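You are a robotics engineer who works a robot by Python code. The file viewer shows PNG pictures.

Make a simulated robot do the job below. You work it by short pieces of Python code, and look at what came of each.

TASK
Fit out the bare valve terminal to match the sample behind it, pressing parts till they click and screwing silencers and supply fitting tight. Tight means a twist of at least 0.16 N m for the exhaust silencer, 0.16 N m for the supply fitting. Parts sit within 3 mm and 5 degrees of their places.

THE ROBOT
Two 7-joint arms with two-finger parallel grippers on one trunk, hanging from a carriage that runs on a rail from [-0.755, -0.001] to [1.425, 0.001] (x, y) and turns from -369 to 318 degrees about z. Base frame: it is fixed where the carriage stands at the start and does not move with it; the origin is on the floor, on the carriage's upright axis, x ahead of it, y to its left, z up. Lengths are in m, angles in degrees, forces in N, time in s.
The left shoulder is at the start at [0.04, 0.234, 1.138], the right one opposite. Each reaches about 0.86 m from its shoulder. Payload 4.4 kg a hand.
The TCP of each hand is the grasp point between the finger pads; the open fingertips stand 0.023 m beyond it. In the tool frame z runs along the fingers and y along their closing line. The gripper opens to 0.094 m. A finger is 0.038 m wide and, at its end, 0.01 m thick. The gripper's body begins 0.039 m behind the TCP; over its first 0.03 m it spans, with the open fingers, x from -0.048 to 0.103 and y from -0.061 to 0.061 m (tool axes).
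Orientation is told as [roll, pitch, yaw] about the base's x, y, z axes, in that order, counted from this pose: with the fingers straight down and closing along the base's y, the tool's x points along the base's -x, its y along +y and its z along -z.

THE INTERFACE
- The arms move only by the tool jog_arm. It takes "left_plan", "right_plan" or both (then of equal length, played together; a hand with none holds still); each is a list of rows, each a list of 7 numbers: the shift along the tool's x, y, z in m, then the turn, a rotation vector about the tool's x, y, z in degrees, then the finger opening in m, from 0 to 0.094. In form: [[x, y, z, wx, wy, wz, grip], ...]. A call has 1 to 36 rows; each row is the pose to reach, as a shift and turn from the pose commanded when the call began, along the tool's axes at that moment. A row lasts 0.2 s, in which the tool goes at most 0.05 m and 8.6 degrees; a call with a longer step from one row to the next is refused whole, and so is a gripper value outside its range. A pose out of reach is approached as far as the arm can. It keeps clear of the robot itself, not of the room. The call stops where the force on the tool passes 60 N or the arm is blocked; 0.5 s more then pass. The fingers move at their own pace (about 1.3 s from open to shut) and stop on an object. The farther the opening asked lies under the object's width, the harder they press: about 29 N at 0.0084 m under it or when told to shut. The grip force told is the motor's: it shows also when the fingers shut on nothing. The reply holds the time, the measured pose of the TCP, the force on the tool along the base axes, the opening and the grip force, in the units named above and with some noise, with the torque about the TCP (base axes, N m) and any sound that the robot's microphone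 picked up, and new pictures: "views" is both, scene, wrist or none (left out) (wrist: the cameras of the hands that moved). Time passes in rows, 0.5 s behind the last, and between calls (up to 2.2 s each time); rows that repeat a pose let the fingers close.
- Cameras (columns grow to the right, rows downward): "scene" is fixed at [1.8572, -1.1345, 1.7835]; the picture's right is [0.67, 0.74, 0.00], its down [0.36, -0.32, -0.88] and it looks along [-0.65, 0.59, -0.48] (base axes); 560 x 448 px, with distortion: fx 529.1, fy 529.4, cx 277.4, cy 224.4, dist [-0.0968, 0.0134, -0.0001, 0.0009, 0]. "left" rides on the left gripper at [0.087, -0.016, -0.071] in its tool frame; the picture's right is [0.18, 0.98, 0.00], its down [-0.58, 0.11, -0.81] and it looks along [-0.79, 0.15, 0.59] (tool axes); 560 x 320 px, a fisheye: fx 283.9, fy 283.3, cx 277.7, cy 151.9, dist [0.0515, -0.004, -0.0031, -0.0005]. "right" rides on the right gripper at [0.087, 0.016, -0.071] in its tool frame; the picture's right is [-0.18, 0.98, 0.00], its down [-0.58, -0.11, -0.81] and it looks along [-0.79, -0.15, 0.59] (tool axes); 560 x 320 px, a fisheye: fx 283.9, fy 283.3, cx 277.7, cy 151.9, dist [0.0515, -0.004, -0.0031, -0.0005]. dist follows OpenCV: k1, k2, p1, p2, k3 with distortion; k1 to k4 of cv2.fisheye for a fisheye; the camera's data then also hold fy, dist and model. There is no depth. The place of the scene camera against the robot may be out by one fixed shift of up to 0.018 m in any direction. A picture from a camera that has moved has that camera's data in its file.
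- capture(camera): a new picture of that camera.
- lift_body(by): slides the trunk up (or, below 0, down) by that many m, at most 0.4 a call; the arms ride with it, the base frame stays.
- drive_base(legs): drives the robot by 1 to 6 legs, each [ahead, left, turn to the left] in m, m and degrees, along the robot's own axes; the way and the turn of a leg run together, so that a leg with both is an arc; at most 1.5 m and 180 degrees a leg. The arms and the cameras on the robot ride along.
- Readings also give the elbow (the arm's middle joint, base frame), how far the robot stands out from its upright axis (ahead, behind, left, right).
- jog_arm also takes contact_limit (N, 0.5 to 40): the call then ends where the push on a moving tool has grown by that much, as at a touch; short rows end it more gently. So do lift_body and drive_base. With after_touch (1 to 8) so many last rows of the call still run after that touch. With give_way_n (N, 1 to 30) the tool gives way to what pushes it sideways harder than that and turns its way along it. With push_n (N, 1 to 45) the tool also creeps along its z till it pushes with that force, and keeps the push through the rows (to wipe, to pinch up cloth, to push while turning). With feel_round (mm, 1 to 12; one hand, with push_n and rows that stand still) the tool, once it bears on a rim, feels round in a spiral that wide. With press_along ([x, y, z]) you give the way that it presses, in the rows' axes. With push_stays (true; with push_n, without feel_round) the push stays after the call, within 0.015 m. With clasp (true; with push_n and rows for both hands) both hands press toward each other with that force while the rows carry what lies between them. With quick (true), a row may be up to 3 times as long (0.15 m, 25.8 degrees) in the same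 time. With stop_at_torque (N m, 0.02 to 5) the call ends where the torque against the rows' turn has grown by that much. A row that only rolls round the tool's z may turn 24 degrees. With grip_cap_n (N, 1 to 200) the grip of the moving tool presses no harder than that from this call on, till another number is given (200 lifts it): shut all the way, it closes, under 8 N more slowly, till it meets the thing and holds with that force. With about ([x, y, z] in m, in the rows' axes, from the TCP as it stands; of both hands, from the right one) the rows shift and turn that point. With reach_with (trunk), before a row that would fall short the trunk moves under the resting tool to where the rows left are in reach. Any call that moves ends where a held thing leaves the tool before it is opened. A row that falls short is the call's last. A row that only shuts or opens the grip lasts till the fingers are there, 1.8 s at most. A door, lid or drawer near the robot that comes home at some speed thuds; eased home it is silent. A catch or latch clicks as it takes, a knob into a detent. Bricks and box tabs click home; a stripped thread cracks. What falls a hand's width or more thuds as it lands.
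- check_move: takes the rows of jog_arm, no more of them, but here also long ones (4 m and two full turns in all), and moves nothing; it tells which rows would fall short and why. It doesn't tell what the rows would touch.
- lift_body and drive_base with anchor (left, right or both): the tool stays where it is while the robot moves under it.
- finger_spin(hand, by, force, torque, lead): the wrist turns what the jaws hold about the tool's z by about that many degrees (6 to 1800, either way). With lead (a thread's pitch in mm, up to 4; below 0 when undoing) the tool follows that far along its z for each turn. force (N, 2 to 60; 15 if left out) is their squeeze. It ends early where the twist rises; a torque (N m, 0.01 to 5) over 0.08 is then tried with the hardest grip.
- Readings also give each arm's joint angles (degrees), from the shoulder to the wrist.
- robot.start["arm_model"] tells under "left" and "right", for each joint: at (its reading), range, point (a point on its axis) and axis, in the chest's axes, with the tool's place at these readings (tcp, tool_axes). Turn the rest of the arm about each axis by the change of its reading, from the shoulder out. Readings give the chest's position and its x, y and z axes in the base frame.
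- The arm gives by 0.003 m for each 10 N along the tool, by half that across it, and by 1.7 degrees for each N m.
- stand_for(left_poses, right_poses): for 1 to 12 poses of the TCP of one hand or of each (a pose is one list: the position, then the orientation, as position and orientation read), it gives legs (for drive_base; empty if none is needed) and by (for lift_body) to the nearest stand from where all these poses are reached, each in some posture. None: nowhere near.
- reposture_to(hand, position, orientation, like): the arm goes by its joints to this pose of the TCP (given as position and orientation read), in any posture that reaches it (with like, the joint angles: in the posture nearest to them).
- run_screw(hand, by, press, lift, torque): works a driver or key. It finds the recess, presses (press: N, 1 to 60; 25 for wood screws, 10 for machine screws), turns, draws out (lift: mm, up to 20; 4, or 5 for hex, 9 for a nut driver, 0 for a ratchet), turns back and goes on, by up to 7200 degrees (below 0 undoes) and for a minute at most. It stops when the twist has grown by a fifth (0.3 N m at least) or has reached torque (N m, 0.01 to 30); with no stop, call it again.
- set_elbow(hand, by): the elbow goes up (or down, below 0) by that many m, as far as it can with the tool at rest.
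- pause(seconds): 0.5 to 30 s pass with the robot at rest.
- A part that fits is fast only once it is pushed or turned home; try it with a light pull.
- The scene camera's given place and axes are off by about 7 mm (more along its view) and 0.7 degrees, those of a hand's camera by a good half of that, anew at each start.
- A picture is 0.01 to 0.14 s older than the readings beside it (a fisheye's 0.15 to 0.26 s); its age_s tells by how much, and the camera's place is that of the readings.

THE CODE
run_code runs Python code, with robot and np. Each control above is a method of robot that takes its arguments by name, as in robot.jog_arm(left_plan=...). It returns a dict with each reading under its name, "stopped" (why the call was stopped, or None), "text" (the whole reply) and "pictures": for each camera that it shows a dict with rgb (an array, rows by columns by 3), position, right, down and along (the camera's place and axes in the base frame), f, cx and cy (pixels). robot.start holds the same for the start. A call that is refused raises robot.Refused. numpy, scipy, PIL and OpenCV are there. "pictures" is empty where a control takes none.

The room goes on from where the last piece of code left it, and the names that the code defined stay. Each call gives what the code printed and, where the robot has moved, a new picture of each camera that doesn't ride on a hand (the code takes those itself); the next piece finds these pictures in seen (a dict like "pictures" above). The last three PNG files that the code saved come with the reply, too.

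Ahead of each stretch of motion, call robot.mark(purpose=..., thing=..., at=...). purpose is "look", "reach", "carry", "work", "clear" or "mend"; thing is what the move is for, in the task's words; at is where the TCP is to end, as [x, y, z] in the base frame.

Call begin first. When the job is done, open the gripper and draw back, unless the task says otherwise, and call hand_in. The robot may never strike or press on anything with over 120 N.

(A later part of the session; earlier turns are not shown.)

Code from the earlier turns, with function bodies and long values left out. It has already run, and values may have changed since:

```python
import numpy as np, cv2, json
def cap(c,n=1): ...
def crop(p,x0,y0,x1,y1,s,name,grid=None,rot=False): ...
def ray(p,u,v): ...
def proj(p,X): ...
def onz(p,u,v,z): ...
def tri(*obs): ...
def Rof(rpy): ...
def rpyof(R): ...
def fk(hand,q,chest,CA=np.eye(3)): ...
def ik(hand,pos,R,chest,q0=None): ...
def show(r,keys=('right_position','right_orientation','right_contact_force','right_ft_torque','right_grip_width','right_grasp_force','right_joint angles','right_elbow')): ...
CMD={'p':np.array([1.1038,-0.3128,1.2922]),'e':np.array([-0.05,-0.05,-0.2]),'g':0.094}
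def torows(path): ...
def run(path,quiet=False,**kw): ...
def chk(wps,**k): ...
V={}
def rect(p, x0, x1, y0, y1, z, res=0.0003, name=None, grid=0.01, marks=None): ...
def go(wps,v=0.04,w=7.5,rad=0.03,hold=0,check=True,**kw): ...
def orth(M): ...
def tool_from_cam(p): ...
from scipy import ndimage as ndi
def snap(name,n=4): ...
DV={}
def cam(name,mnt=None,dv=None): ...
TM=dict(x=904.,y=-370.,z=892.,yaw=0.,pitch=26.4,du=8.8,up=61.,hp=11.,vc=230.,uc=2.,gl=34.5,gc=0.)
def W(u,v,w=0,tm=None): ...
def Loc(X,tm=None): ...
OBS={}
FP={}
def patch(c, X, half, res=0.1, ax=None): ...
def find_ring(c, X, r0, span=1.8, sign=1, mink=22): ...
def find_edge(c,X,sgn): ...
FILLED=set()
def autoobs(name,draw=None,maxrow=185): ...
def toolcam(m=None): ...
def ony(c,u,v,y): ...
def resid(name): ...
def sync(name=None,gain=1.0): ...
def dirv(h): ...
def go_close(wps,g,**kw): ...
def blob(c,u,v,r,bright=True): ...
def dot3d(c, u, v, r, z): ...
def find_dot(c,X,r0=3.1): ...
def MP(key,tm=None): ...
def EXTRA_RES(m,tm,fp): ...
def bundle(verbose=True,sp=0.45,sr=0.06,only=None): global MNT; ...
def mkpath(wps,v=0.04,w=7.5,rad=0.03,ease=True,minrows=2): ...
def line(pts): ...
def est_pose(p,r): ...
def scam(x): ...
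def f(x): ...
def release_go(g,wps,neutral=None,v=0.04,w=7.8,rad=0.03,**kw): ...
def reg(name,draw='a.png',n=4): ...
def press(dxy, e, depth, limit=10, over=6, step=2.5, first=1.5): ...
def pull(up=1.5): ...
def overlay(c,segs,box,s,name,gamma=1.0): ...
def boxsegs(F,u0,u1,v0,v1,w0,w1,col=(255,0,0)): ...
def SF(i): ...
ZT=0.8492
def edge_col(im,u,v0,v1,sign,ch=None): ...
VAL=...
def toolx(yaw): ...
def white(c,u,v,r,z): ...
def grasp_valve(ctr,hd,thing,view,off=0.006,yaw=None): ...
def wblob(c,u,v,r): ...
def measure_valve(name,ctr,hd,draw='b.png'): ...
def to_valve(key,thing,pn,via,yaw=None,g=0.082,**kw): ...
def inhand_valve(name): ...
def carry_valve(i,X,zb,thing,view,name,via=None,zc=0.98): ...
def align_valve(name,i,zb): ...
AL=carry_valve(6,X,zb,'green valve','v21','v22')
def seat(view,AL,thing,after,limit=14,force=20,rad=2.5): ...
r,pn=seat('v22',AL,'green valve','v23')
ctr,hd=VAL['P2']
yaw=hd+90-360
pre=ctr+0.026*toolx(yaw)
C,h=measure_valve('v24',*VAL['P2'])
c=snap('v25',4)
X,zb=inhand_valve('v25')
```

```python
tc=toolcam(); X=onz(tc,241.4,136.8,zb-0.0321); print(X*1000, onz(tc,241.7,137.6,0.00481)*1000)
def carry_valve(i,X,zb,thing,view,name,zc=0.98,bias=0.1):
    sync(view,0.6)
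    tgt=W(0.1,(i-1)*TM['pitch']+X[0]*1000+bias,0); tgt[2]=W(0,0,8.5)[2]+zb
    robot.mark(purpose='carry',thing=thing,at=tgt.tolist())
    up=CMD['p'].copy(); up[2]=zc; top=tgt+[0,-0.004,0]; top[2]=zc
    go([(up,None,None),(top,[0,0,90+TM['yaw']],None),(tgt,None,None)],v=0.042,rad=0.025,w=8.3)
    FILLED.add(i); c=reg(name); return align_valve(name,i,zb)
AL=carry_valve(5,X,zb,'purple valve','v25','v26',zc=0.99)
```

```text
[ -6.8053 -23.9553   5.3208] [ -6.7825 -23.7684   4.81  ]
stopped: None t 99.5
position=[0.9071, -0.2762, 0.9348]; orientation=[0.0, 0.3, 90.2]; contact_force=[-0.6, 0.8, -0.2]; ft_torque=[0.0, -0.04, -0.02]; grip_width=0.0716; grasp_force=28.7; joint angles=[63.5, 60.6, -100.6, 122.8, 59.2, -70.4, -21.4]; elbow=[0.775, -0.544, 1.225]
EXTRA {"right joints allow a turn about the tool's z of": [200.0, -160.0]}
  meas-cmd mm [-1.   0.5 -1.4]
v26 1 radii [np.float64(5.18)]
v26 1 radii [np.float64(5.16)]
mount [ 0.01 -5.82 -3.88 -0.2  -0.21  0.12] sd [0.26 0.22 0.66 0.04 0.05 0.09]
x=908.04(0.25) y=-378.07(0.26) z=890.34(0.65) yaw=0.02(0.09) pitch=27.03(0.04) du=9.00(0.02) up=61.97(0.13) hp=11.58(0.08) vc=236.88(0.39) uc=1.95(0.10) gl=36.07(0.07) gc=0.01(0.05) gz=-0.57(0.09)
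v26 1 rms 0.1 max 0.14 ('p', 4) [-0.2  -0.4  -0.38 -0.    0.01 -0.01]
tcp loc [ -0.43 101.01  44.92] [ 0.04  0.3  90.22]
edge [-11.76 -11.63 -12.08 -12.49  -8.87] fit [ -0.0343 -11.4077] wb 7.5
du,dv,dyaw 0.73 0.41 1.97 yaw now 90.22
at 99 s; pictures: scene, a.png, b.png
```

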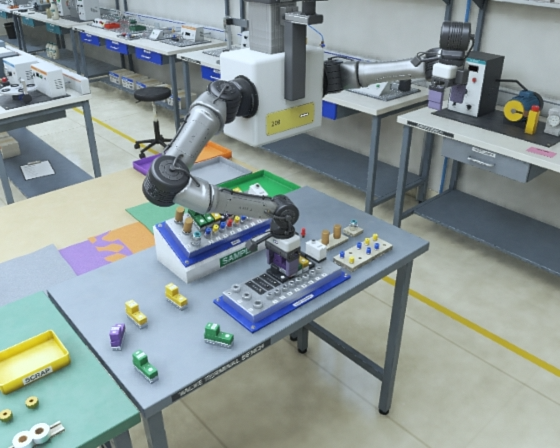

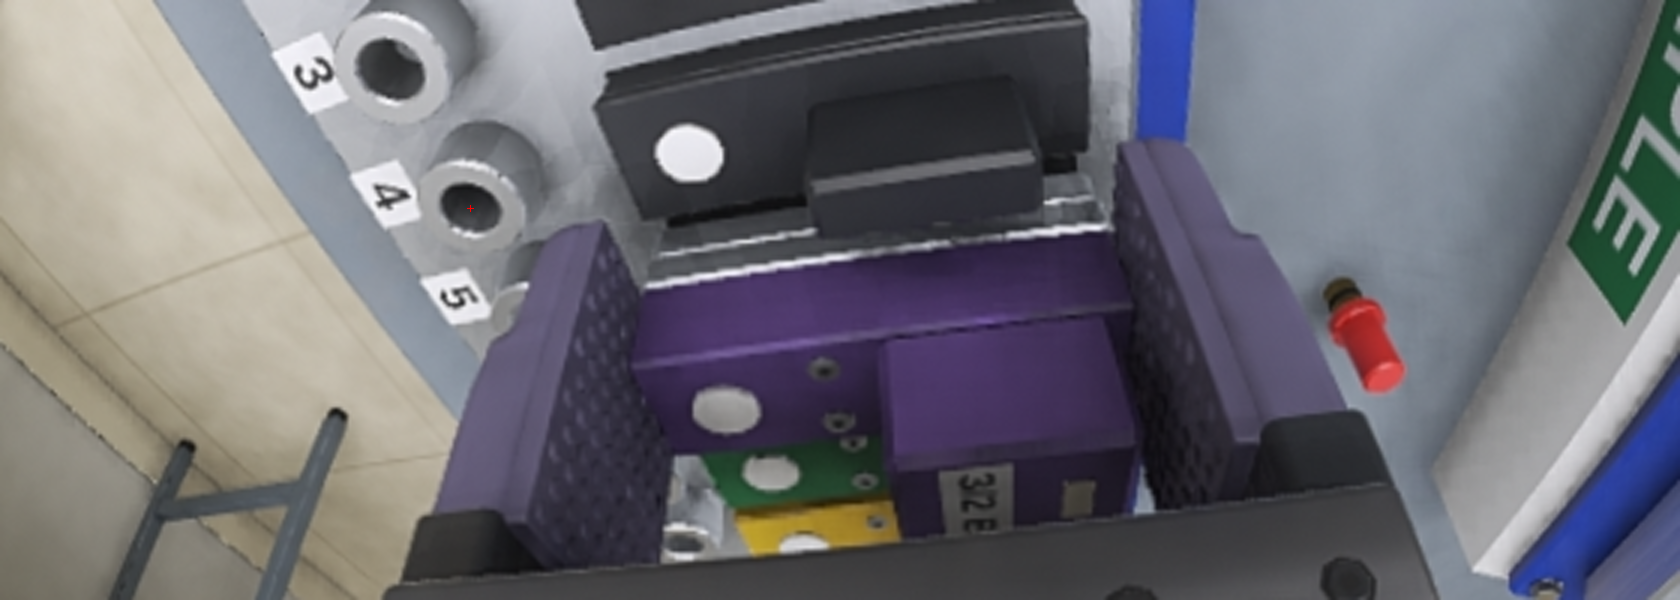

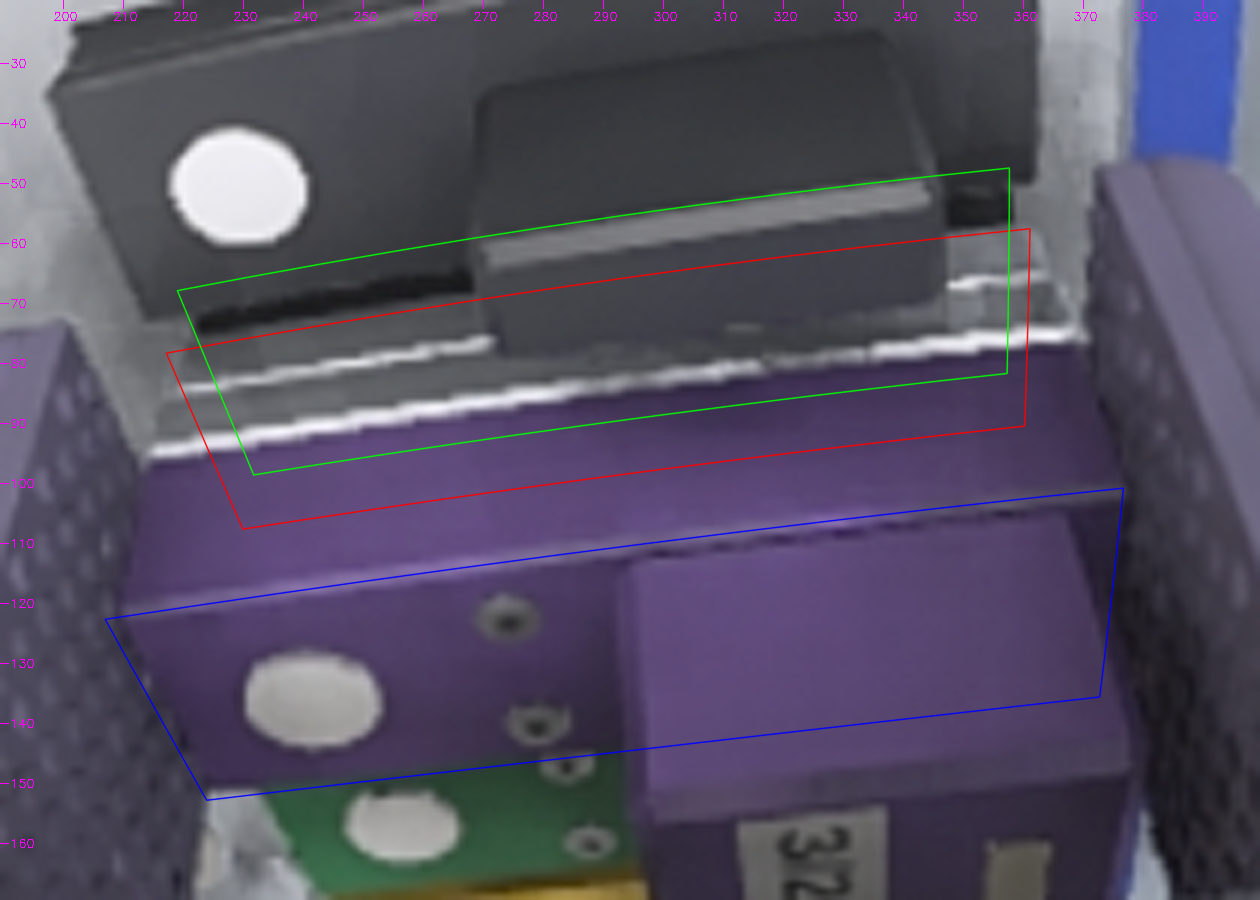

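```python
_MP0=MP
def MP(key,tm=None):
    tm=tm or TM
    if key[0]=='w': return W(24.05,(key[1]-1)*tm['pitch'],10.64 if key[1] in(4,8) else 31.56,tm)
    return _MP0(key,tm)
c=cam('v26'); Xb,_=dot3d(c,229,51,14,MP(('w',4))[2]); print(Loc(Xb)); OBS['v26'][('w',4)]=(*proj(c,Xb),.4)
rr=find_ring(c,MP(('p',3)),5.0); print(rr)
OBS['v26'][('w',6)]=(256.5,157.2,.6)
bundle(sp=.5,sr=.08,only=['v26']); resid('v26'); c=cam('v26'); print(Loc(c['t']),rpyof(c['R']))
B=c['t']+c['R']@[0,0,zb]; wb=Loc(B)[2]; P=[]
for u in(228,236,248,260,351,355):
    cand=np.array([proj(c,SF(5)(uu,-10.8,wb)) for uu in np.linspace(-36,36,73)]); v0=int(round(np.interp(u,cand[::-1,0],cand[::-1,1])))
    v=edge_col(c['rgb'],u,v0-4,v0+4,1); P.append(Loc(onz(c,u,v,W(0,0,wb)[2]))-[0,4*TM['pitch'],0])
P=np.array(P); k=np.polyfit(P[:,0],P[:,1],1); print(P.round(2),k,np.degrees(k[0]),(B-c['t'])*1000)
```

```text
[23.975  80.8579 10.64  ]
(array([129.6403,  22.8651]), np.float64(5.323828901451187))
mount [-0.   -5.82 -3.86 -0.2  -0.21  0.12] sd [0.25 0.22 0.66 0.04 0.05 0.09]
x=908.02(0.25) y=-378.08(0.25) z=890.34(0.65) yaw=0.02(0.09) pitch=27.03(0.04) du=9.00(0.02) up=61.97(0.12) hp=11.58(0.08) vc=236.88(0.39) uc=1.95(0.10) gl=36.07(0.07) gc=0.01(0.05) gz=-0.57(0.09)
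v26 3 rms 0.3 max 0.55 ('w', 6) [-0.07 -0.25 -0.51 -0.    0.02 -0.03]
('p', 4) [156.4  69. ] [ 0.03 -0.26]
('w', 4) [229.4  50.9] [0.14 0.26]
('w', 6) [256.5 157.2] [-0.55 -0.3 ]
[ -0.2899 101.1706  44.7961] [ 0.0474  0.3025 90.2021]
[[ 30.08 -11.47   7.38]
 [ 25.83 -11.6    7.38]
 [ 19.66 -11.55   7.38]
 [ 13.6  -11.47   7.38]
 [-30.85 -11.21   7.38]
 [-32.82 -11.08   7.38]] [ -0.0068 -11.366 ] -0.39036287241070633 [ -0.0303  -0.1977 -37.4203]
at 99 s; pictures: none, as the robot has not moved
```

```python
r,pn=seat('v26',(0.55,0.1,90.55,7.4),'purple valve','v27',limit=10)
```

```text
press: stopped in row 6 (right hand): | heard snap | loc [ -0.2 102.4  37.3] [0.3, 0.0, 90.3] F [-1.5, -1.5, 1.1] T [-0.02, 0.06, 0.05] gw 0.0716
v27 2 radii [np.float64(5.22), np.float64(5.16)]
v27 2 radii [np.float64(5.23), np.float64(5.16)]
mount [ 0.   -5.85 -3.86 -0.2  -0.21  0.12] sd [0.25 0.22 0.66 0.04 0.05 0.09]
x=908.01(0.25) y=-378.04(0.25) z=890.36(0.65) yaw=0.03(0.09) pitch=27.02(0.04) du=9.00(0.02) up=61.95(0.12) hp=11.58(0.08) vc=236.82(0.38) uc=1.95(0.10) gl=36.06(0.07) gc=0.01(0.05) gz=-0.57(0.09)
v27 2 rms 0.07 max 0.11 ('p', 4) [ 0.45 -0.41  0.03 -0.01 -0.01 -0.01]
tcp loc [  0.22 101.44  37.2 ] [ 0.28 -0.04 90.32]
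pull: dz 0.0 F [-0.4, -2.6, -3.9] heard None
at 102 s; pictures: scene, a.png
```

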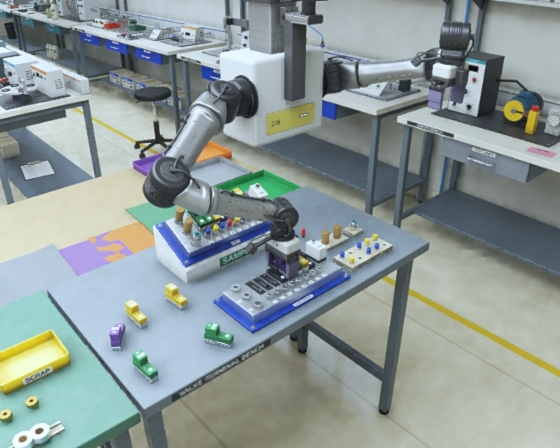

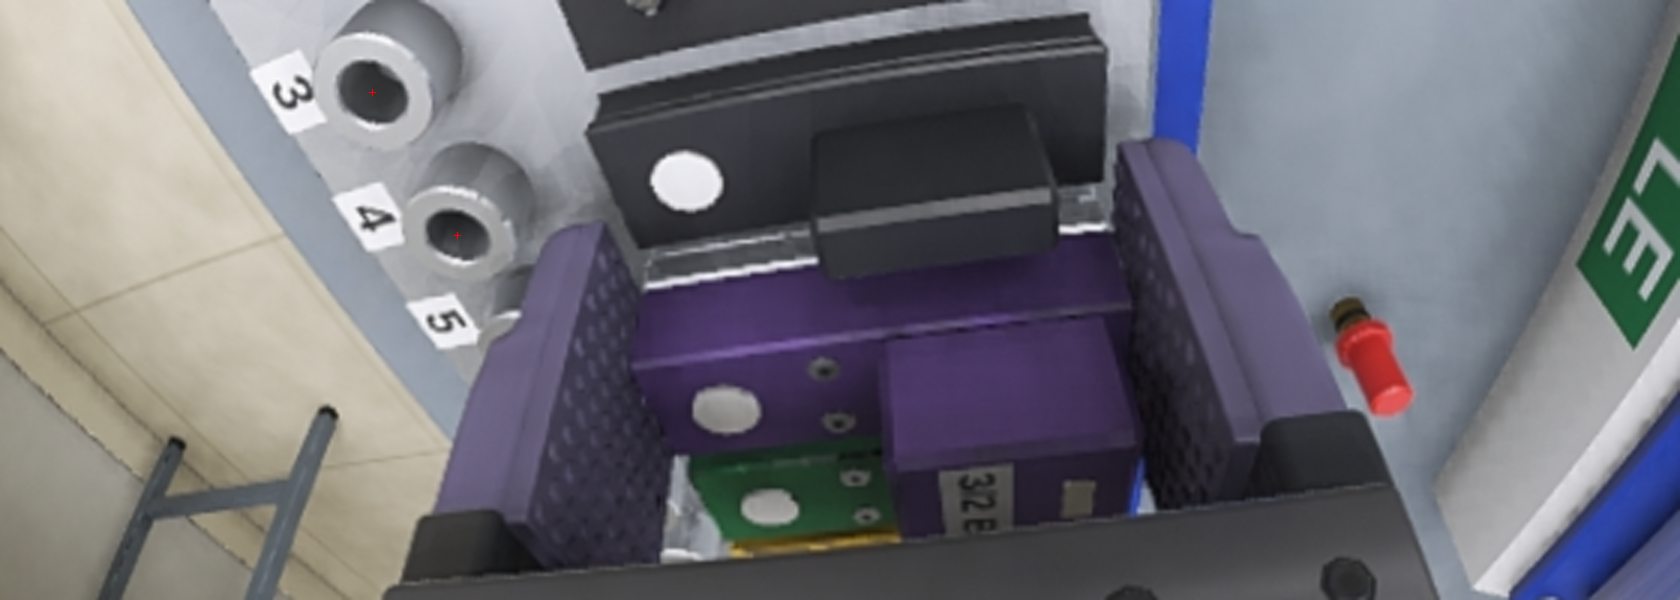

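```python
to_valve('Y1','yellow valve',pn,None)
c=snap('v28',4); crop(c,0,0,560,200,3,'a.png',20); C,h=measure_valve('v28',*VAL['Y1'])
```

```text
stopped: None t 105.2
position=[0.782, -0.5867, 0.9438]; orientation=[0.0, 0.0, 94.4]; contact_force=[0.1, 0.2, -0.2]; ft_torque=[-0.01, 0.01, -0.01]; grip_width=0.0898; grasp_force=0.1; joint angles=[61.0, 100.7, -106.0, 109.8, 78.0, -46.5, -81.6]; elbow=[0.549, -0.6083, 1.3351]
EXTRA {"right joints allow a turn about the tool's z of": [250.0, -90.0]}
  meas-cmd mm [ 0.2 -1.4 -1.2]
 mark (np.int64(258), np.int64(86)) [ 0.803  -0.5574  0.8813] 5.2
 mark (np.int64(340), np.int64(98)) [ 0.7552 -0.5626  0.9034] 3.29
valve [ 0.7792 -0.56    0.8492] 6.21 len 48.2
at 105 s; pictures: scene, a.png, b.png
```

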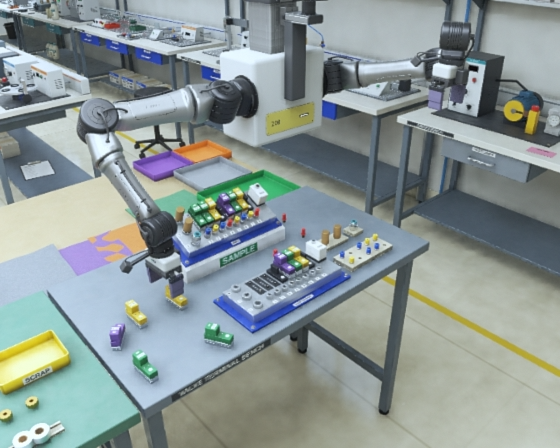

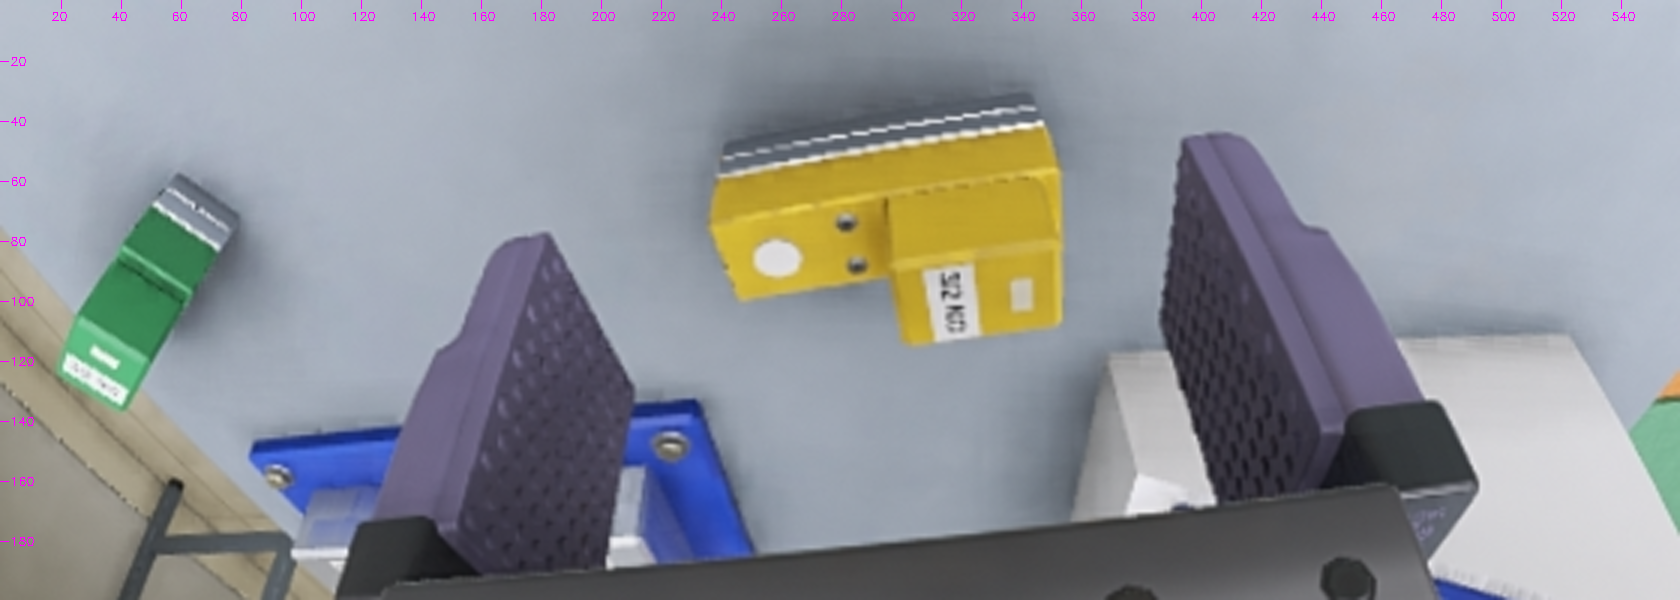

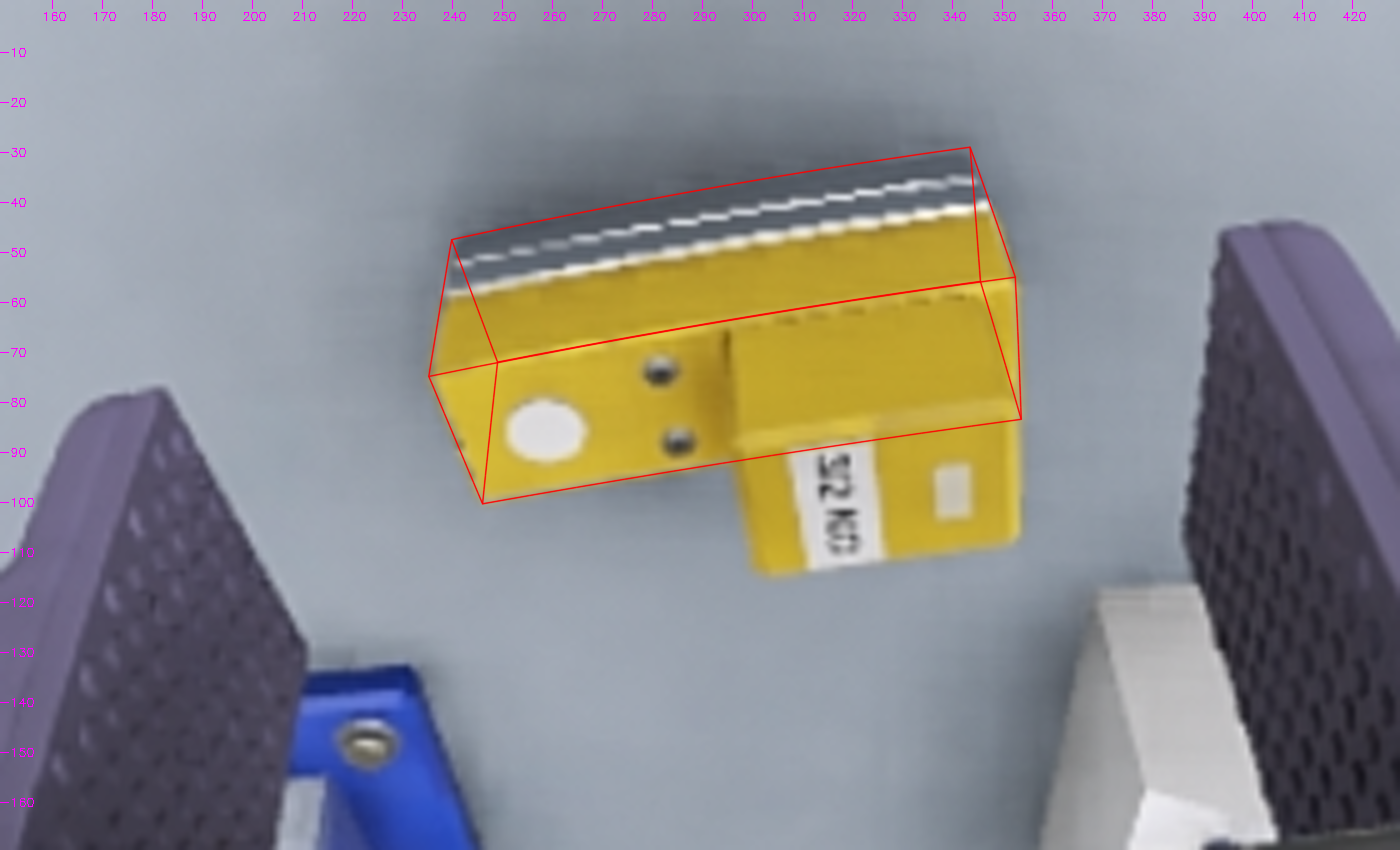

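```python
def inhand_valve(name):
    c=cam(name); tc=toolcam(); tc['rgb']=c['rgb']; zb=c['t'][2]-ZT
    im=ndi.gaussian_filter(c['rgb'].astype(float).min(2),3); sub=im[128:143,232:250]; v,u=np.unravel_index(sub.argmax(),sub.shape)
    X,rd=dot3d(tc,232+u,128+v,13,zb-0.0321); print('zb',round(zb*1000,2),'dot',(X*1000).round(2),round(rd,2)); assert 4.7<rd<5.7; return X,zb
def align_valve(name,i,zb):
    c=cam(name); B=c['t']+c['R']@[0,0,zb]; wb=Loc(B)[2]; P=[]
    for u in(232,245,260,290,320,338,350):
        cand=np.array([proj(c,SF(i)(uu,-10.8,wb)) for uu in np.linspace(-36,36,73)]); v0=int(round(np.interp(u,cand[::-1,0],cand[::-1,1])))
        v=edge_col(c['rgb'],u,v0-4,v0+5,1); P.append(Loc(onz(c,u,v,W(0,0,wb)[2]))-[0,(i-1)*TM['pitch'],0])
    P=np.array(P); k=np.polyfit(P[:,0],P[:,1],1); print('edge',P[:,1].round(2),'fit',k.round(4),'wb',round(wb,2))
    tilt=(B-c['t'])*1000; du=0.25-Loc(c['t'])[0]; dv=-11.0-k[1]+tilt[1]; dyaw=-np.degrees(k[0])
    overlay(c,boxsegs(SF(i),-36,36,-10.8,10.8,wb,wb)+boxsegs(SF(i),-36,36,-11.4,11.4,-.56,-.56,(0,255,0))+boxsegs(SF(i),-36,36,-11.3,11.3,wb+31,wb+31,(0,0,255)),(190,20,400,185),6,'b.png',.8)
    print('du,dv,dyaw',round(du,2),round(dv,2),round(dyaw,2),'yaw now',rpyof(c['R'])[2].round(2)); return du,dv,rpyof(c['R'])[2]+dyaw,wb
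grasp_valve(C,h,'yellow valve','v28',off=0.007)
c=snap('v29',4); X,zb=inhand_valve('v29')
AL=carry_valve(3,X,zb,'yellow valve','v29','v30',zc=0.965)
```

```text
stopped: None t 107.6
position=[0.7794, -0.5648, 0.8858]; orientation=[-0.1, 0.0, 96.1]; contact_force=[-0.4, -0.1, 0.1]; ft_torque=[-0.02, 0.0, 0.0]; grip_width=0.0715; grasp_force=28.9; joint angles=[56.4, 93.3, -110.5, 106.4, 71.4, -38.3, -74.5]; elbow=[0.5882, -0.6093, 1.3084]
EXTRA {"right joints allow a turn about the tool's z of": [240.0, -90.0]}
  meas-cmd mm [-0.6  2.2 -0.4]
zb 36.39 dot [ -5.5  -23.64   4.29] 5.29
stopped: None t 110.4
position=[0.9074, -0.3289, 0.9358]; orientation=[-0.1, -0.3, 90.2]; contact_force=[0.5, 0.2, -0.5]; ft_torque=[0.01, 0.01, 0.01]; grip_width=0.0715; grasp_force=28.4; joint angles=[64.0, 67.8, -101.2, 121.0, 61.4, -65.7, -29.9]; elbow=[0.7401, -0.5703, 1.2415]
EXTRA {"right joints allow a turn about the tool's z of": [210.0, -150.0]}
  meas-cmd mm [-0.7  0.5  0.5]
v30 7 radii [np.float64(5.25), np.float64(5.23)]
v30 7 radii [np.float64(5.25), np.float64(5.23)]
mount [-0.03 -5.86 -3.83 -0.2  -0.21  0.12] sd [0.25 0.22 0.66 0.04 0.05 0.09]
x=907.96(0.24) y=-378.01(0.24) z=890.36(0.65) yaw=0.01(0.09) pitch=27.02(0.04) du=9.00(0.02) up=61.94(0.12) hp=11.57(0.08) vc=236.77(0.37) uc=1.95(0.10) gl=36.05(0.07) gc=0.01(0.05) gz=-0.57(0.09)
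v30 7 rms 0.07 max 0.12 ('p', 2) [ 0.36 -0.13  0.02 -0.01 -0.02  0.03]
tcp loc [ 0.52 48.31 44.81] [-0.2  -0.27 90.18]
edge [-10.99 -10.89 -10.82 -10.66 -10.78 -10.7  -10.7 ] fit [ -0.0043 -10.7933] wb 8.42
du,dv,dyaw -0.27 -0.04 0.24 yaw now 90.18
at 110 s; pictures: scene, a.png, b.png
```

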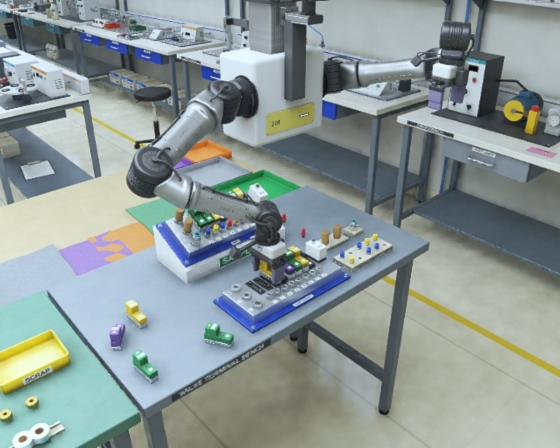

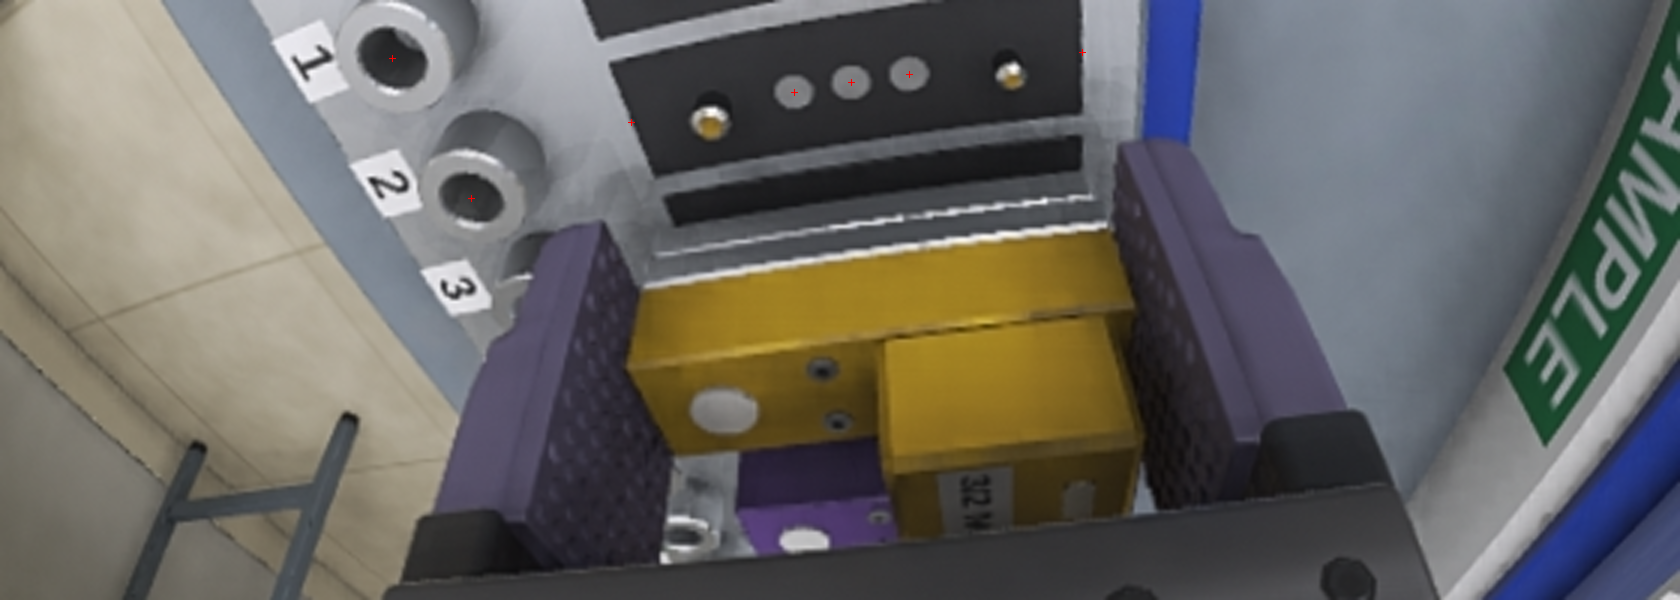

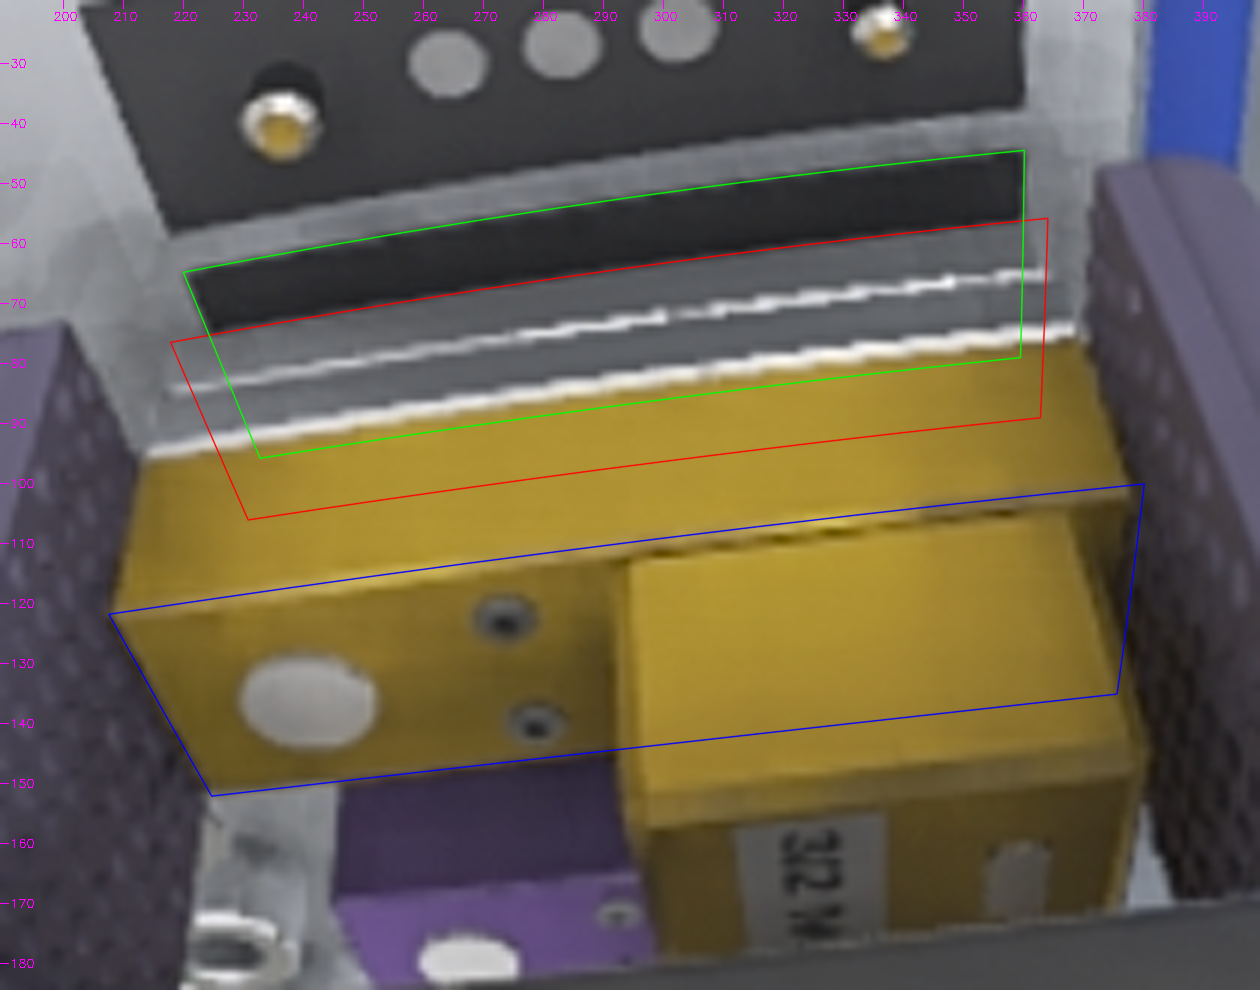

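```python
r,pn=seat('v30',AL,'yellow valve','v31',limit=10)
```

```text
press: stopped in row 7 (right hand): | heard snap | loc [-0.2 47.6 37.1] [0.0, -0.1, 90.2] F [-1.0, -1.3, 1.5] T [0.04, -0.1, 0.01] gw 0.0715
v31 5 radii [np.float64(5.26), np.float64(5.2)]
v31 5 radii [np.float64(5.24), np.float64(5.17)]
mount [-0.02 -5.85 -3.83 -0.2  -0.21  0.13] sd [0.25 0.22 0.66 0.04 0.05 0.08]
x=907.95(0.23) y=-378.04(0.24) z=890.36(0.65) yaw=0.01(0.09) pitch=27.02(0.04) du=9.00(0.02) up=61.96(0.12) hp=11.57(0.08) vc=236.80(0.37) uc=1.95(0.10) gl=36.05(0.07) gc=0.01(0.05) gz=-0.57(0.09)
v31 5 rms 0.07 max 0.17 ('p', 1) [ 0.02  0.27 -0.32  0.01  0.    0.01]
tcp loc [ 0.14 47.93 36.58] [ 0.02 -0.02 90.24]
pull: dz 0.0 F [0.5, -0.3, -3.0] heard None
at 113 s; pictures: scene, a.png
```

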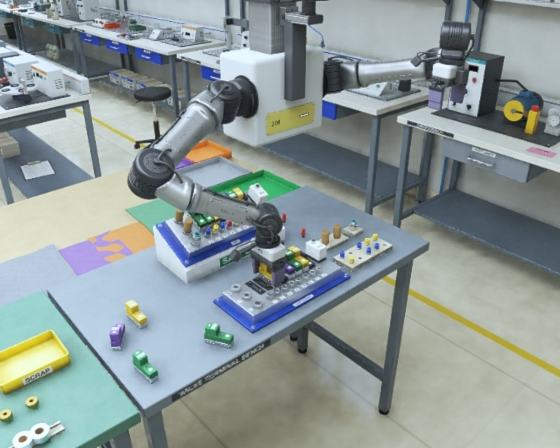

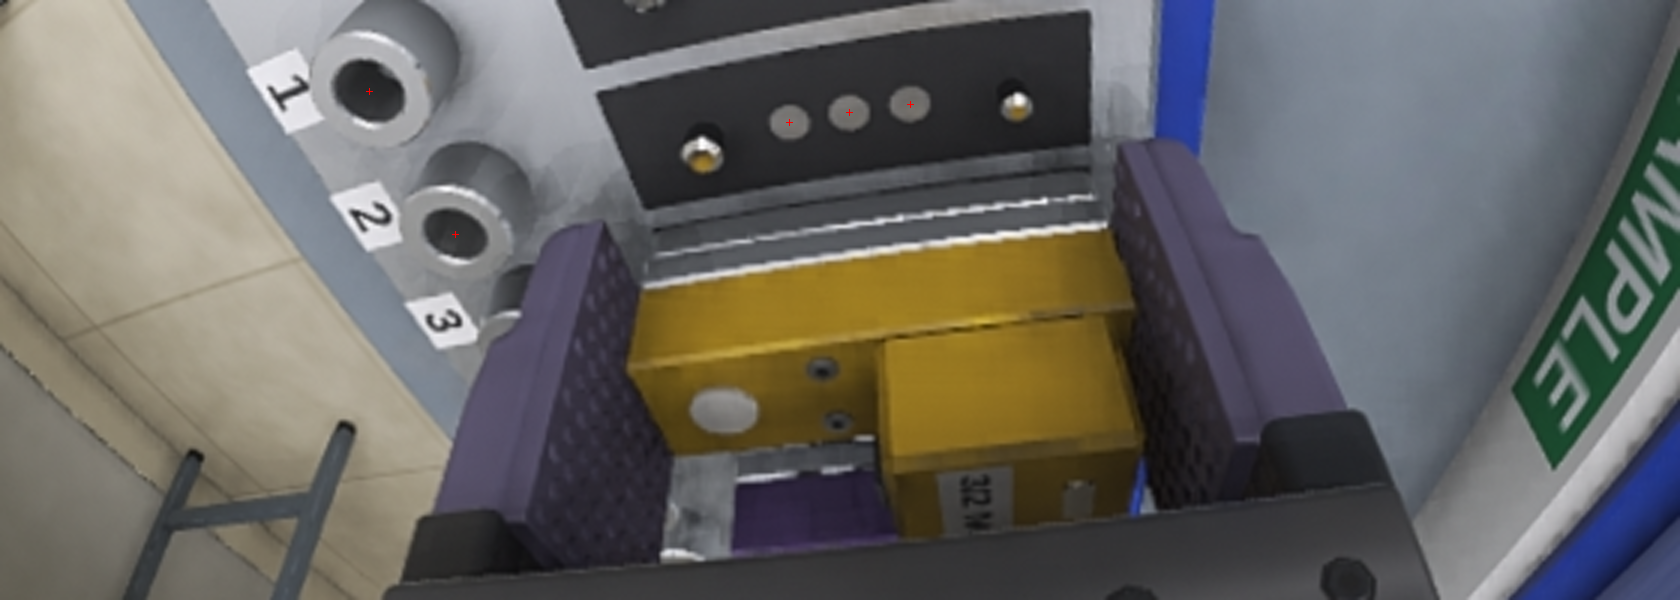

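```python
def pull(up=2.0):
    p0=CMD['p'].copy(); z0=CMD['last']['right_position'][2]
    r=run(line([(p0+[0,0,d/1000],CMD['e'],0.0) for d in(up,)]),quiet=True)
    print('pull: dz',round((r['right_position'][2]-z0)*1000,1),'F',r['right_contact_force'],'heard',r.get('heard')); return r,p0
VAL['G2']=(np.array([0.990,-0.5635,.89]),28.5)
to_valve('G2','green valve',pn,None)
c=snap('v32',4); crop(c,0,0,560,200,3,'a.png',20); C,h=measure_valve('v32',*VAL['G2'])
```

```text
stopped: None t 115.7
position=[1.0018, -0.5854, 0.9453]; orientation=[0.2, -0.4, 118.2]; contact_force=[-0.2, 0.7, 0.2]; ft_torque=[-0.02, 0.02, 0.01]; grip_width=0.0899; grasp_force=0.2; joint angles=[68.1, 72.8, -97.6, 78.2, 89.5, -61.1, -112.5]; elbow=[0.7183, -0.5829, 1.2661]
EXTRA {"right joints allow a turn about the tool's z of": [280.0, -60.0]}
  meas-cmd mm [-0.6  0.9  0.3]
 mark (np.int64(257), np.int64(80)) [ 1.0105 -0.5565  0.8813] 5.17
 mark (np.int64(341), np.int64(90)) [ 0.9703 -0.5812  0.9034] 3.21
valve [ 0.9905 -0.5688  0.8492] 31.46 len 47.2
at 116 s; pictures: scene, a.png, b.png
```

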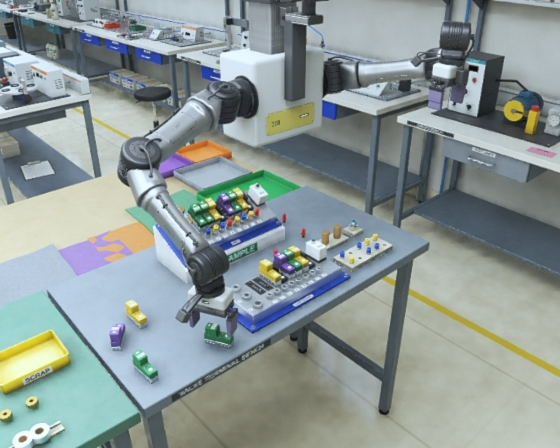

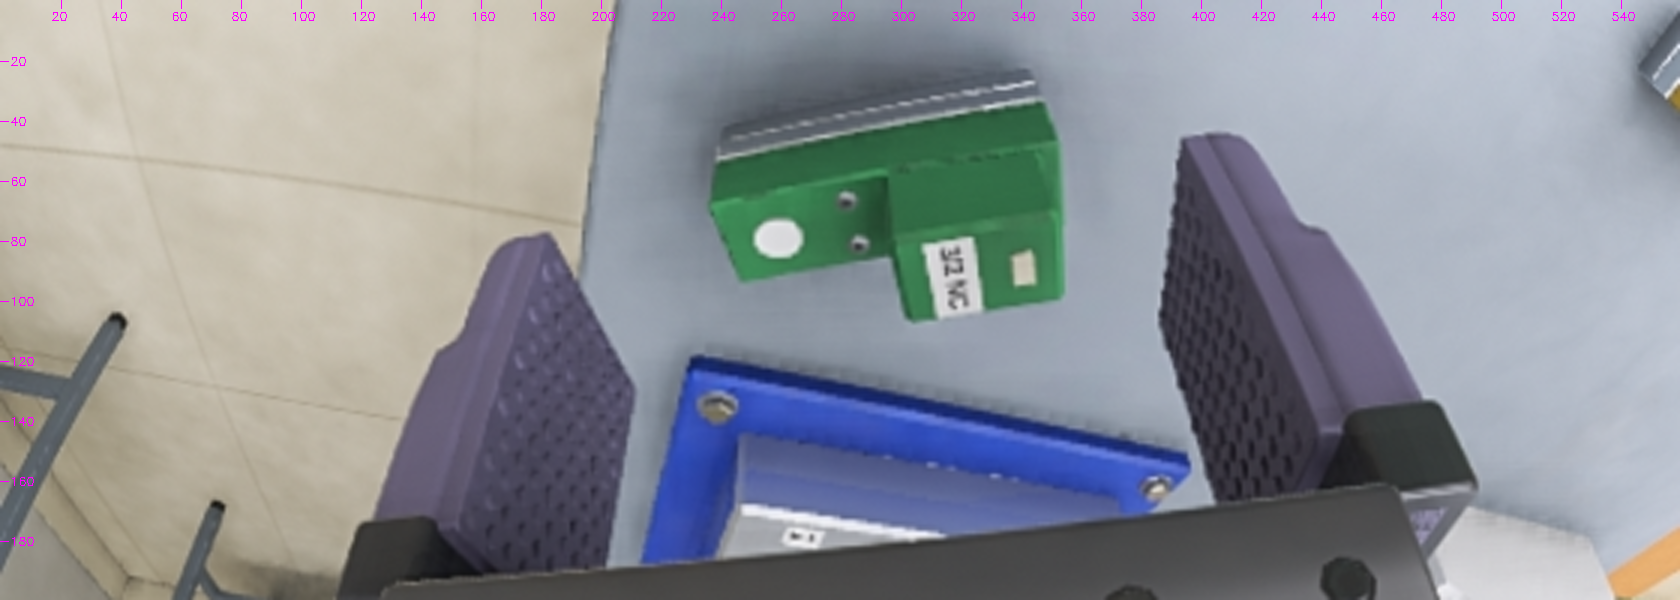

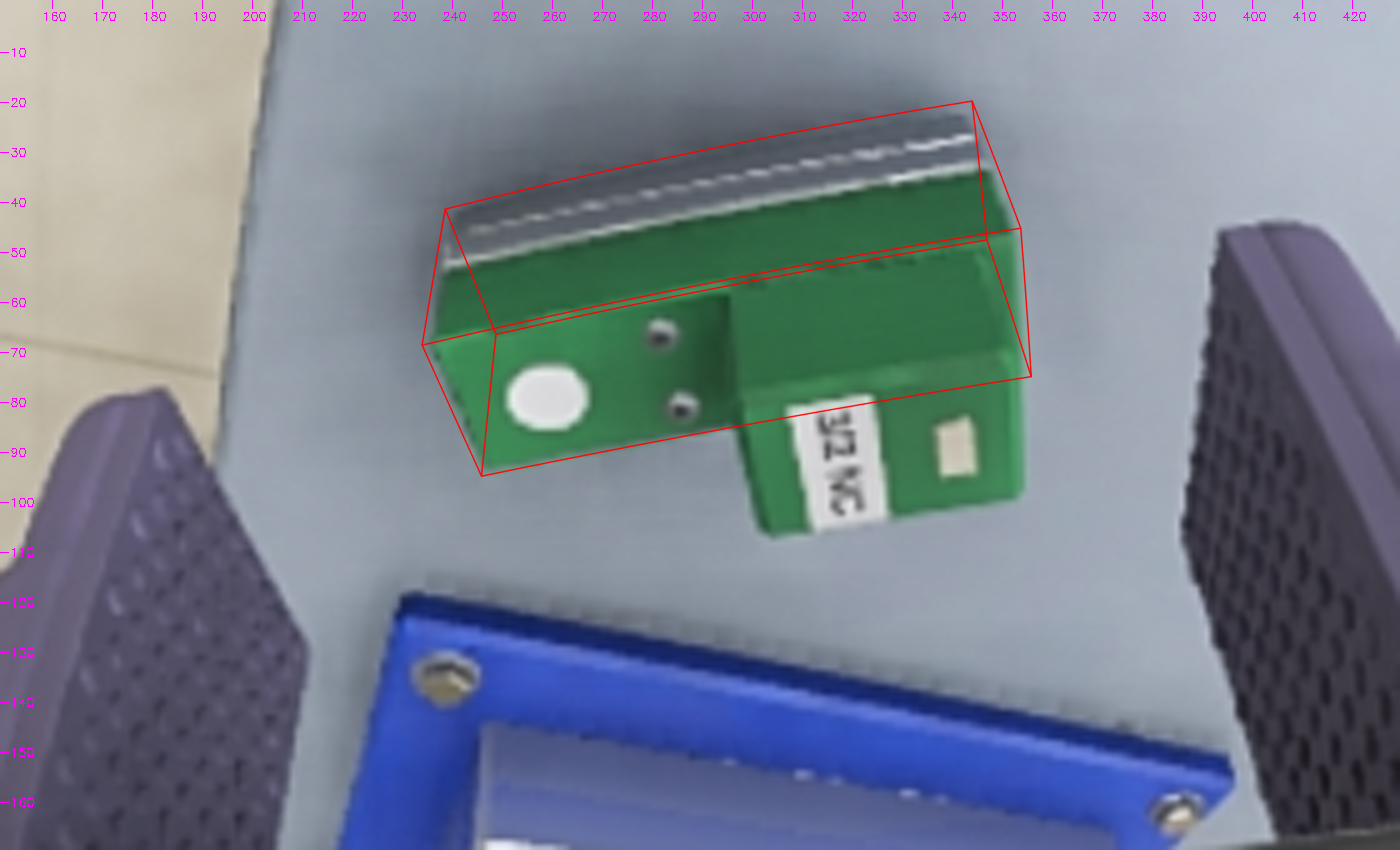

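```python
def measure_valve2(name,ctr,hd,back,draw='b.png'):
    # back: unit direction the hand came from; lag found from the marks' known distance
    def one(s):
        DV[name]=np.r_[back*s,0,0,0]; import io,contextlib
        with contextlib.redirect_stdout(io.StringIO()) as f: C,h=measure_valve(name,ctr,hd,draw)
        return C,h,float(f.getvalue().split('len')[-1])
    C0,h0,l0=one(0); C1,h1,l1=one(6); s=np.clip(6*(48.3-l0)/(l1-l0),0,6); C,h,l=one(s); print('lag',round(s,1),C0,C,h0,h,l); return C,h
def backdir(key,pn):
    ctr,hd=VAL[key]; pre=ctr+0.026*toolx(hd+90); pre[2]=0.945; b=np.array([0,0,0.04])+0.25*(pn-pre)*[1,1,0]; return b/np.linalg.norm(b)
C,h=measure_valve2('v32',*VAL['G2'],backdir('G2',pn))
```

```text
lag 6.0 [ 0.9905 -0.5688  0.8492] [ 0.9875 -0.5616  0.8492] 31.463571527599203 30.929333926141442 48.2
at 116 s; pictures: b.png
```

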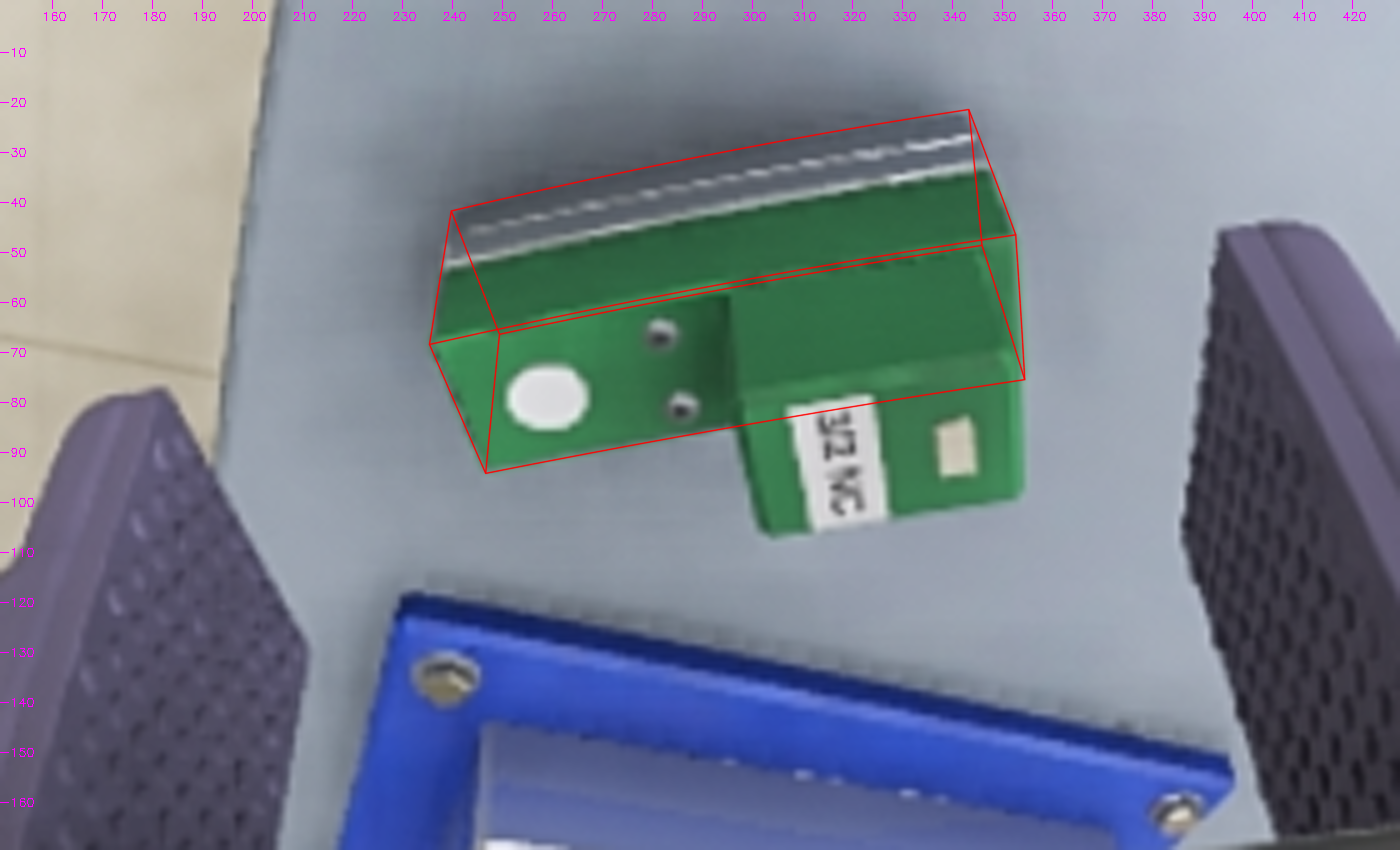

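```python
DV['v32']=np.zeros(6); c=cam('v32')
print('s1 pred',proj(c,FP['s1']),'obs (385,162.5)',onz(c,385,162.5,FP['s1'][2]),FP['s1'])
print('front screw',onz(c,238.5,135.5,0.861),onz(cam('v15'),220.3,92.7,0.861),onz(cam('v28'),92,158.7,0.861), 's1 v28',onz(cam('v28'),223,148.5,.861))
for v,uv in[('v24',(215.5,37)),('v7',(527.5,71.5)),('v28',(34.3,118.3)),('v32',(340.7,89))]: print(v,onz(cam(v),*uv,ZT+.0542),V[v]['age_s'])
print(V['v32']['T'][0],tool_from_cam(V['v32'])[0],CMD['last']['right_position'],CMD['last']['chest position'])
```

```text
s1 pred [383.2724 164.4947] obs (385,162.5) [ 0.8529 -0.4731  0.8602] [ 0.8525 -0.4692  0.8602]
front screw [ 1.0082 -0.4733  0.861 ] [ 1.0081 -0.4689  0.861 ] [ 1.0098 -0.4685  0.861 ] s1 v28 [ 0.8525 -0.4687  0.861 ]
v24 [ 0.969  -0.5762  0.9034] 0.23
v7 [ 0.9676 -0.5751  0.9034] 0.235
v28 [ 0.9681 -0.5776  0.9034] 0.233
v32 [ 0.9705 -0.5813  0.9034] 0.257
[ 1.0019 -0.586   0.9442] [ 1.0016 -0.5864  0.9434] [1.0018, -0.5854, 0.9453] [0.5507, -0.001, 1.3214]
at 116 s; pictures: none, as the robot has not moved
```

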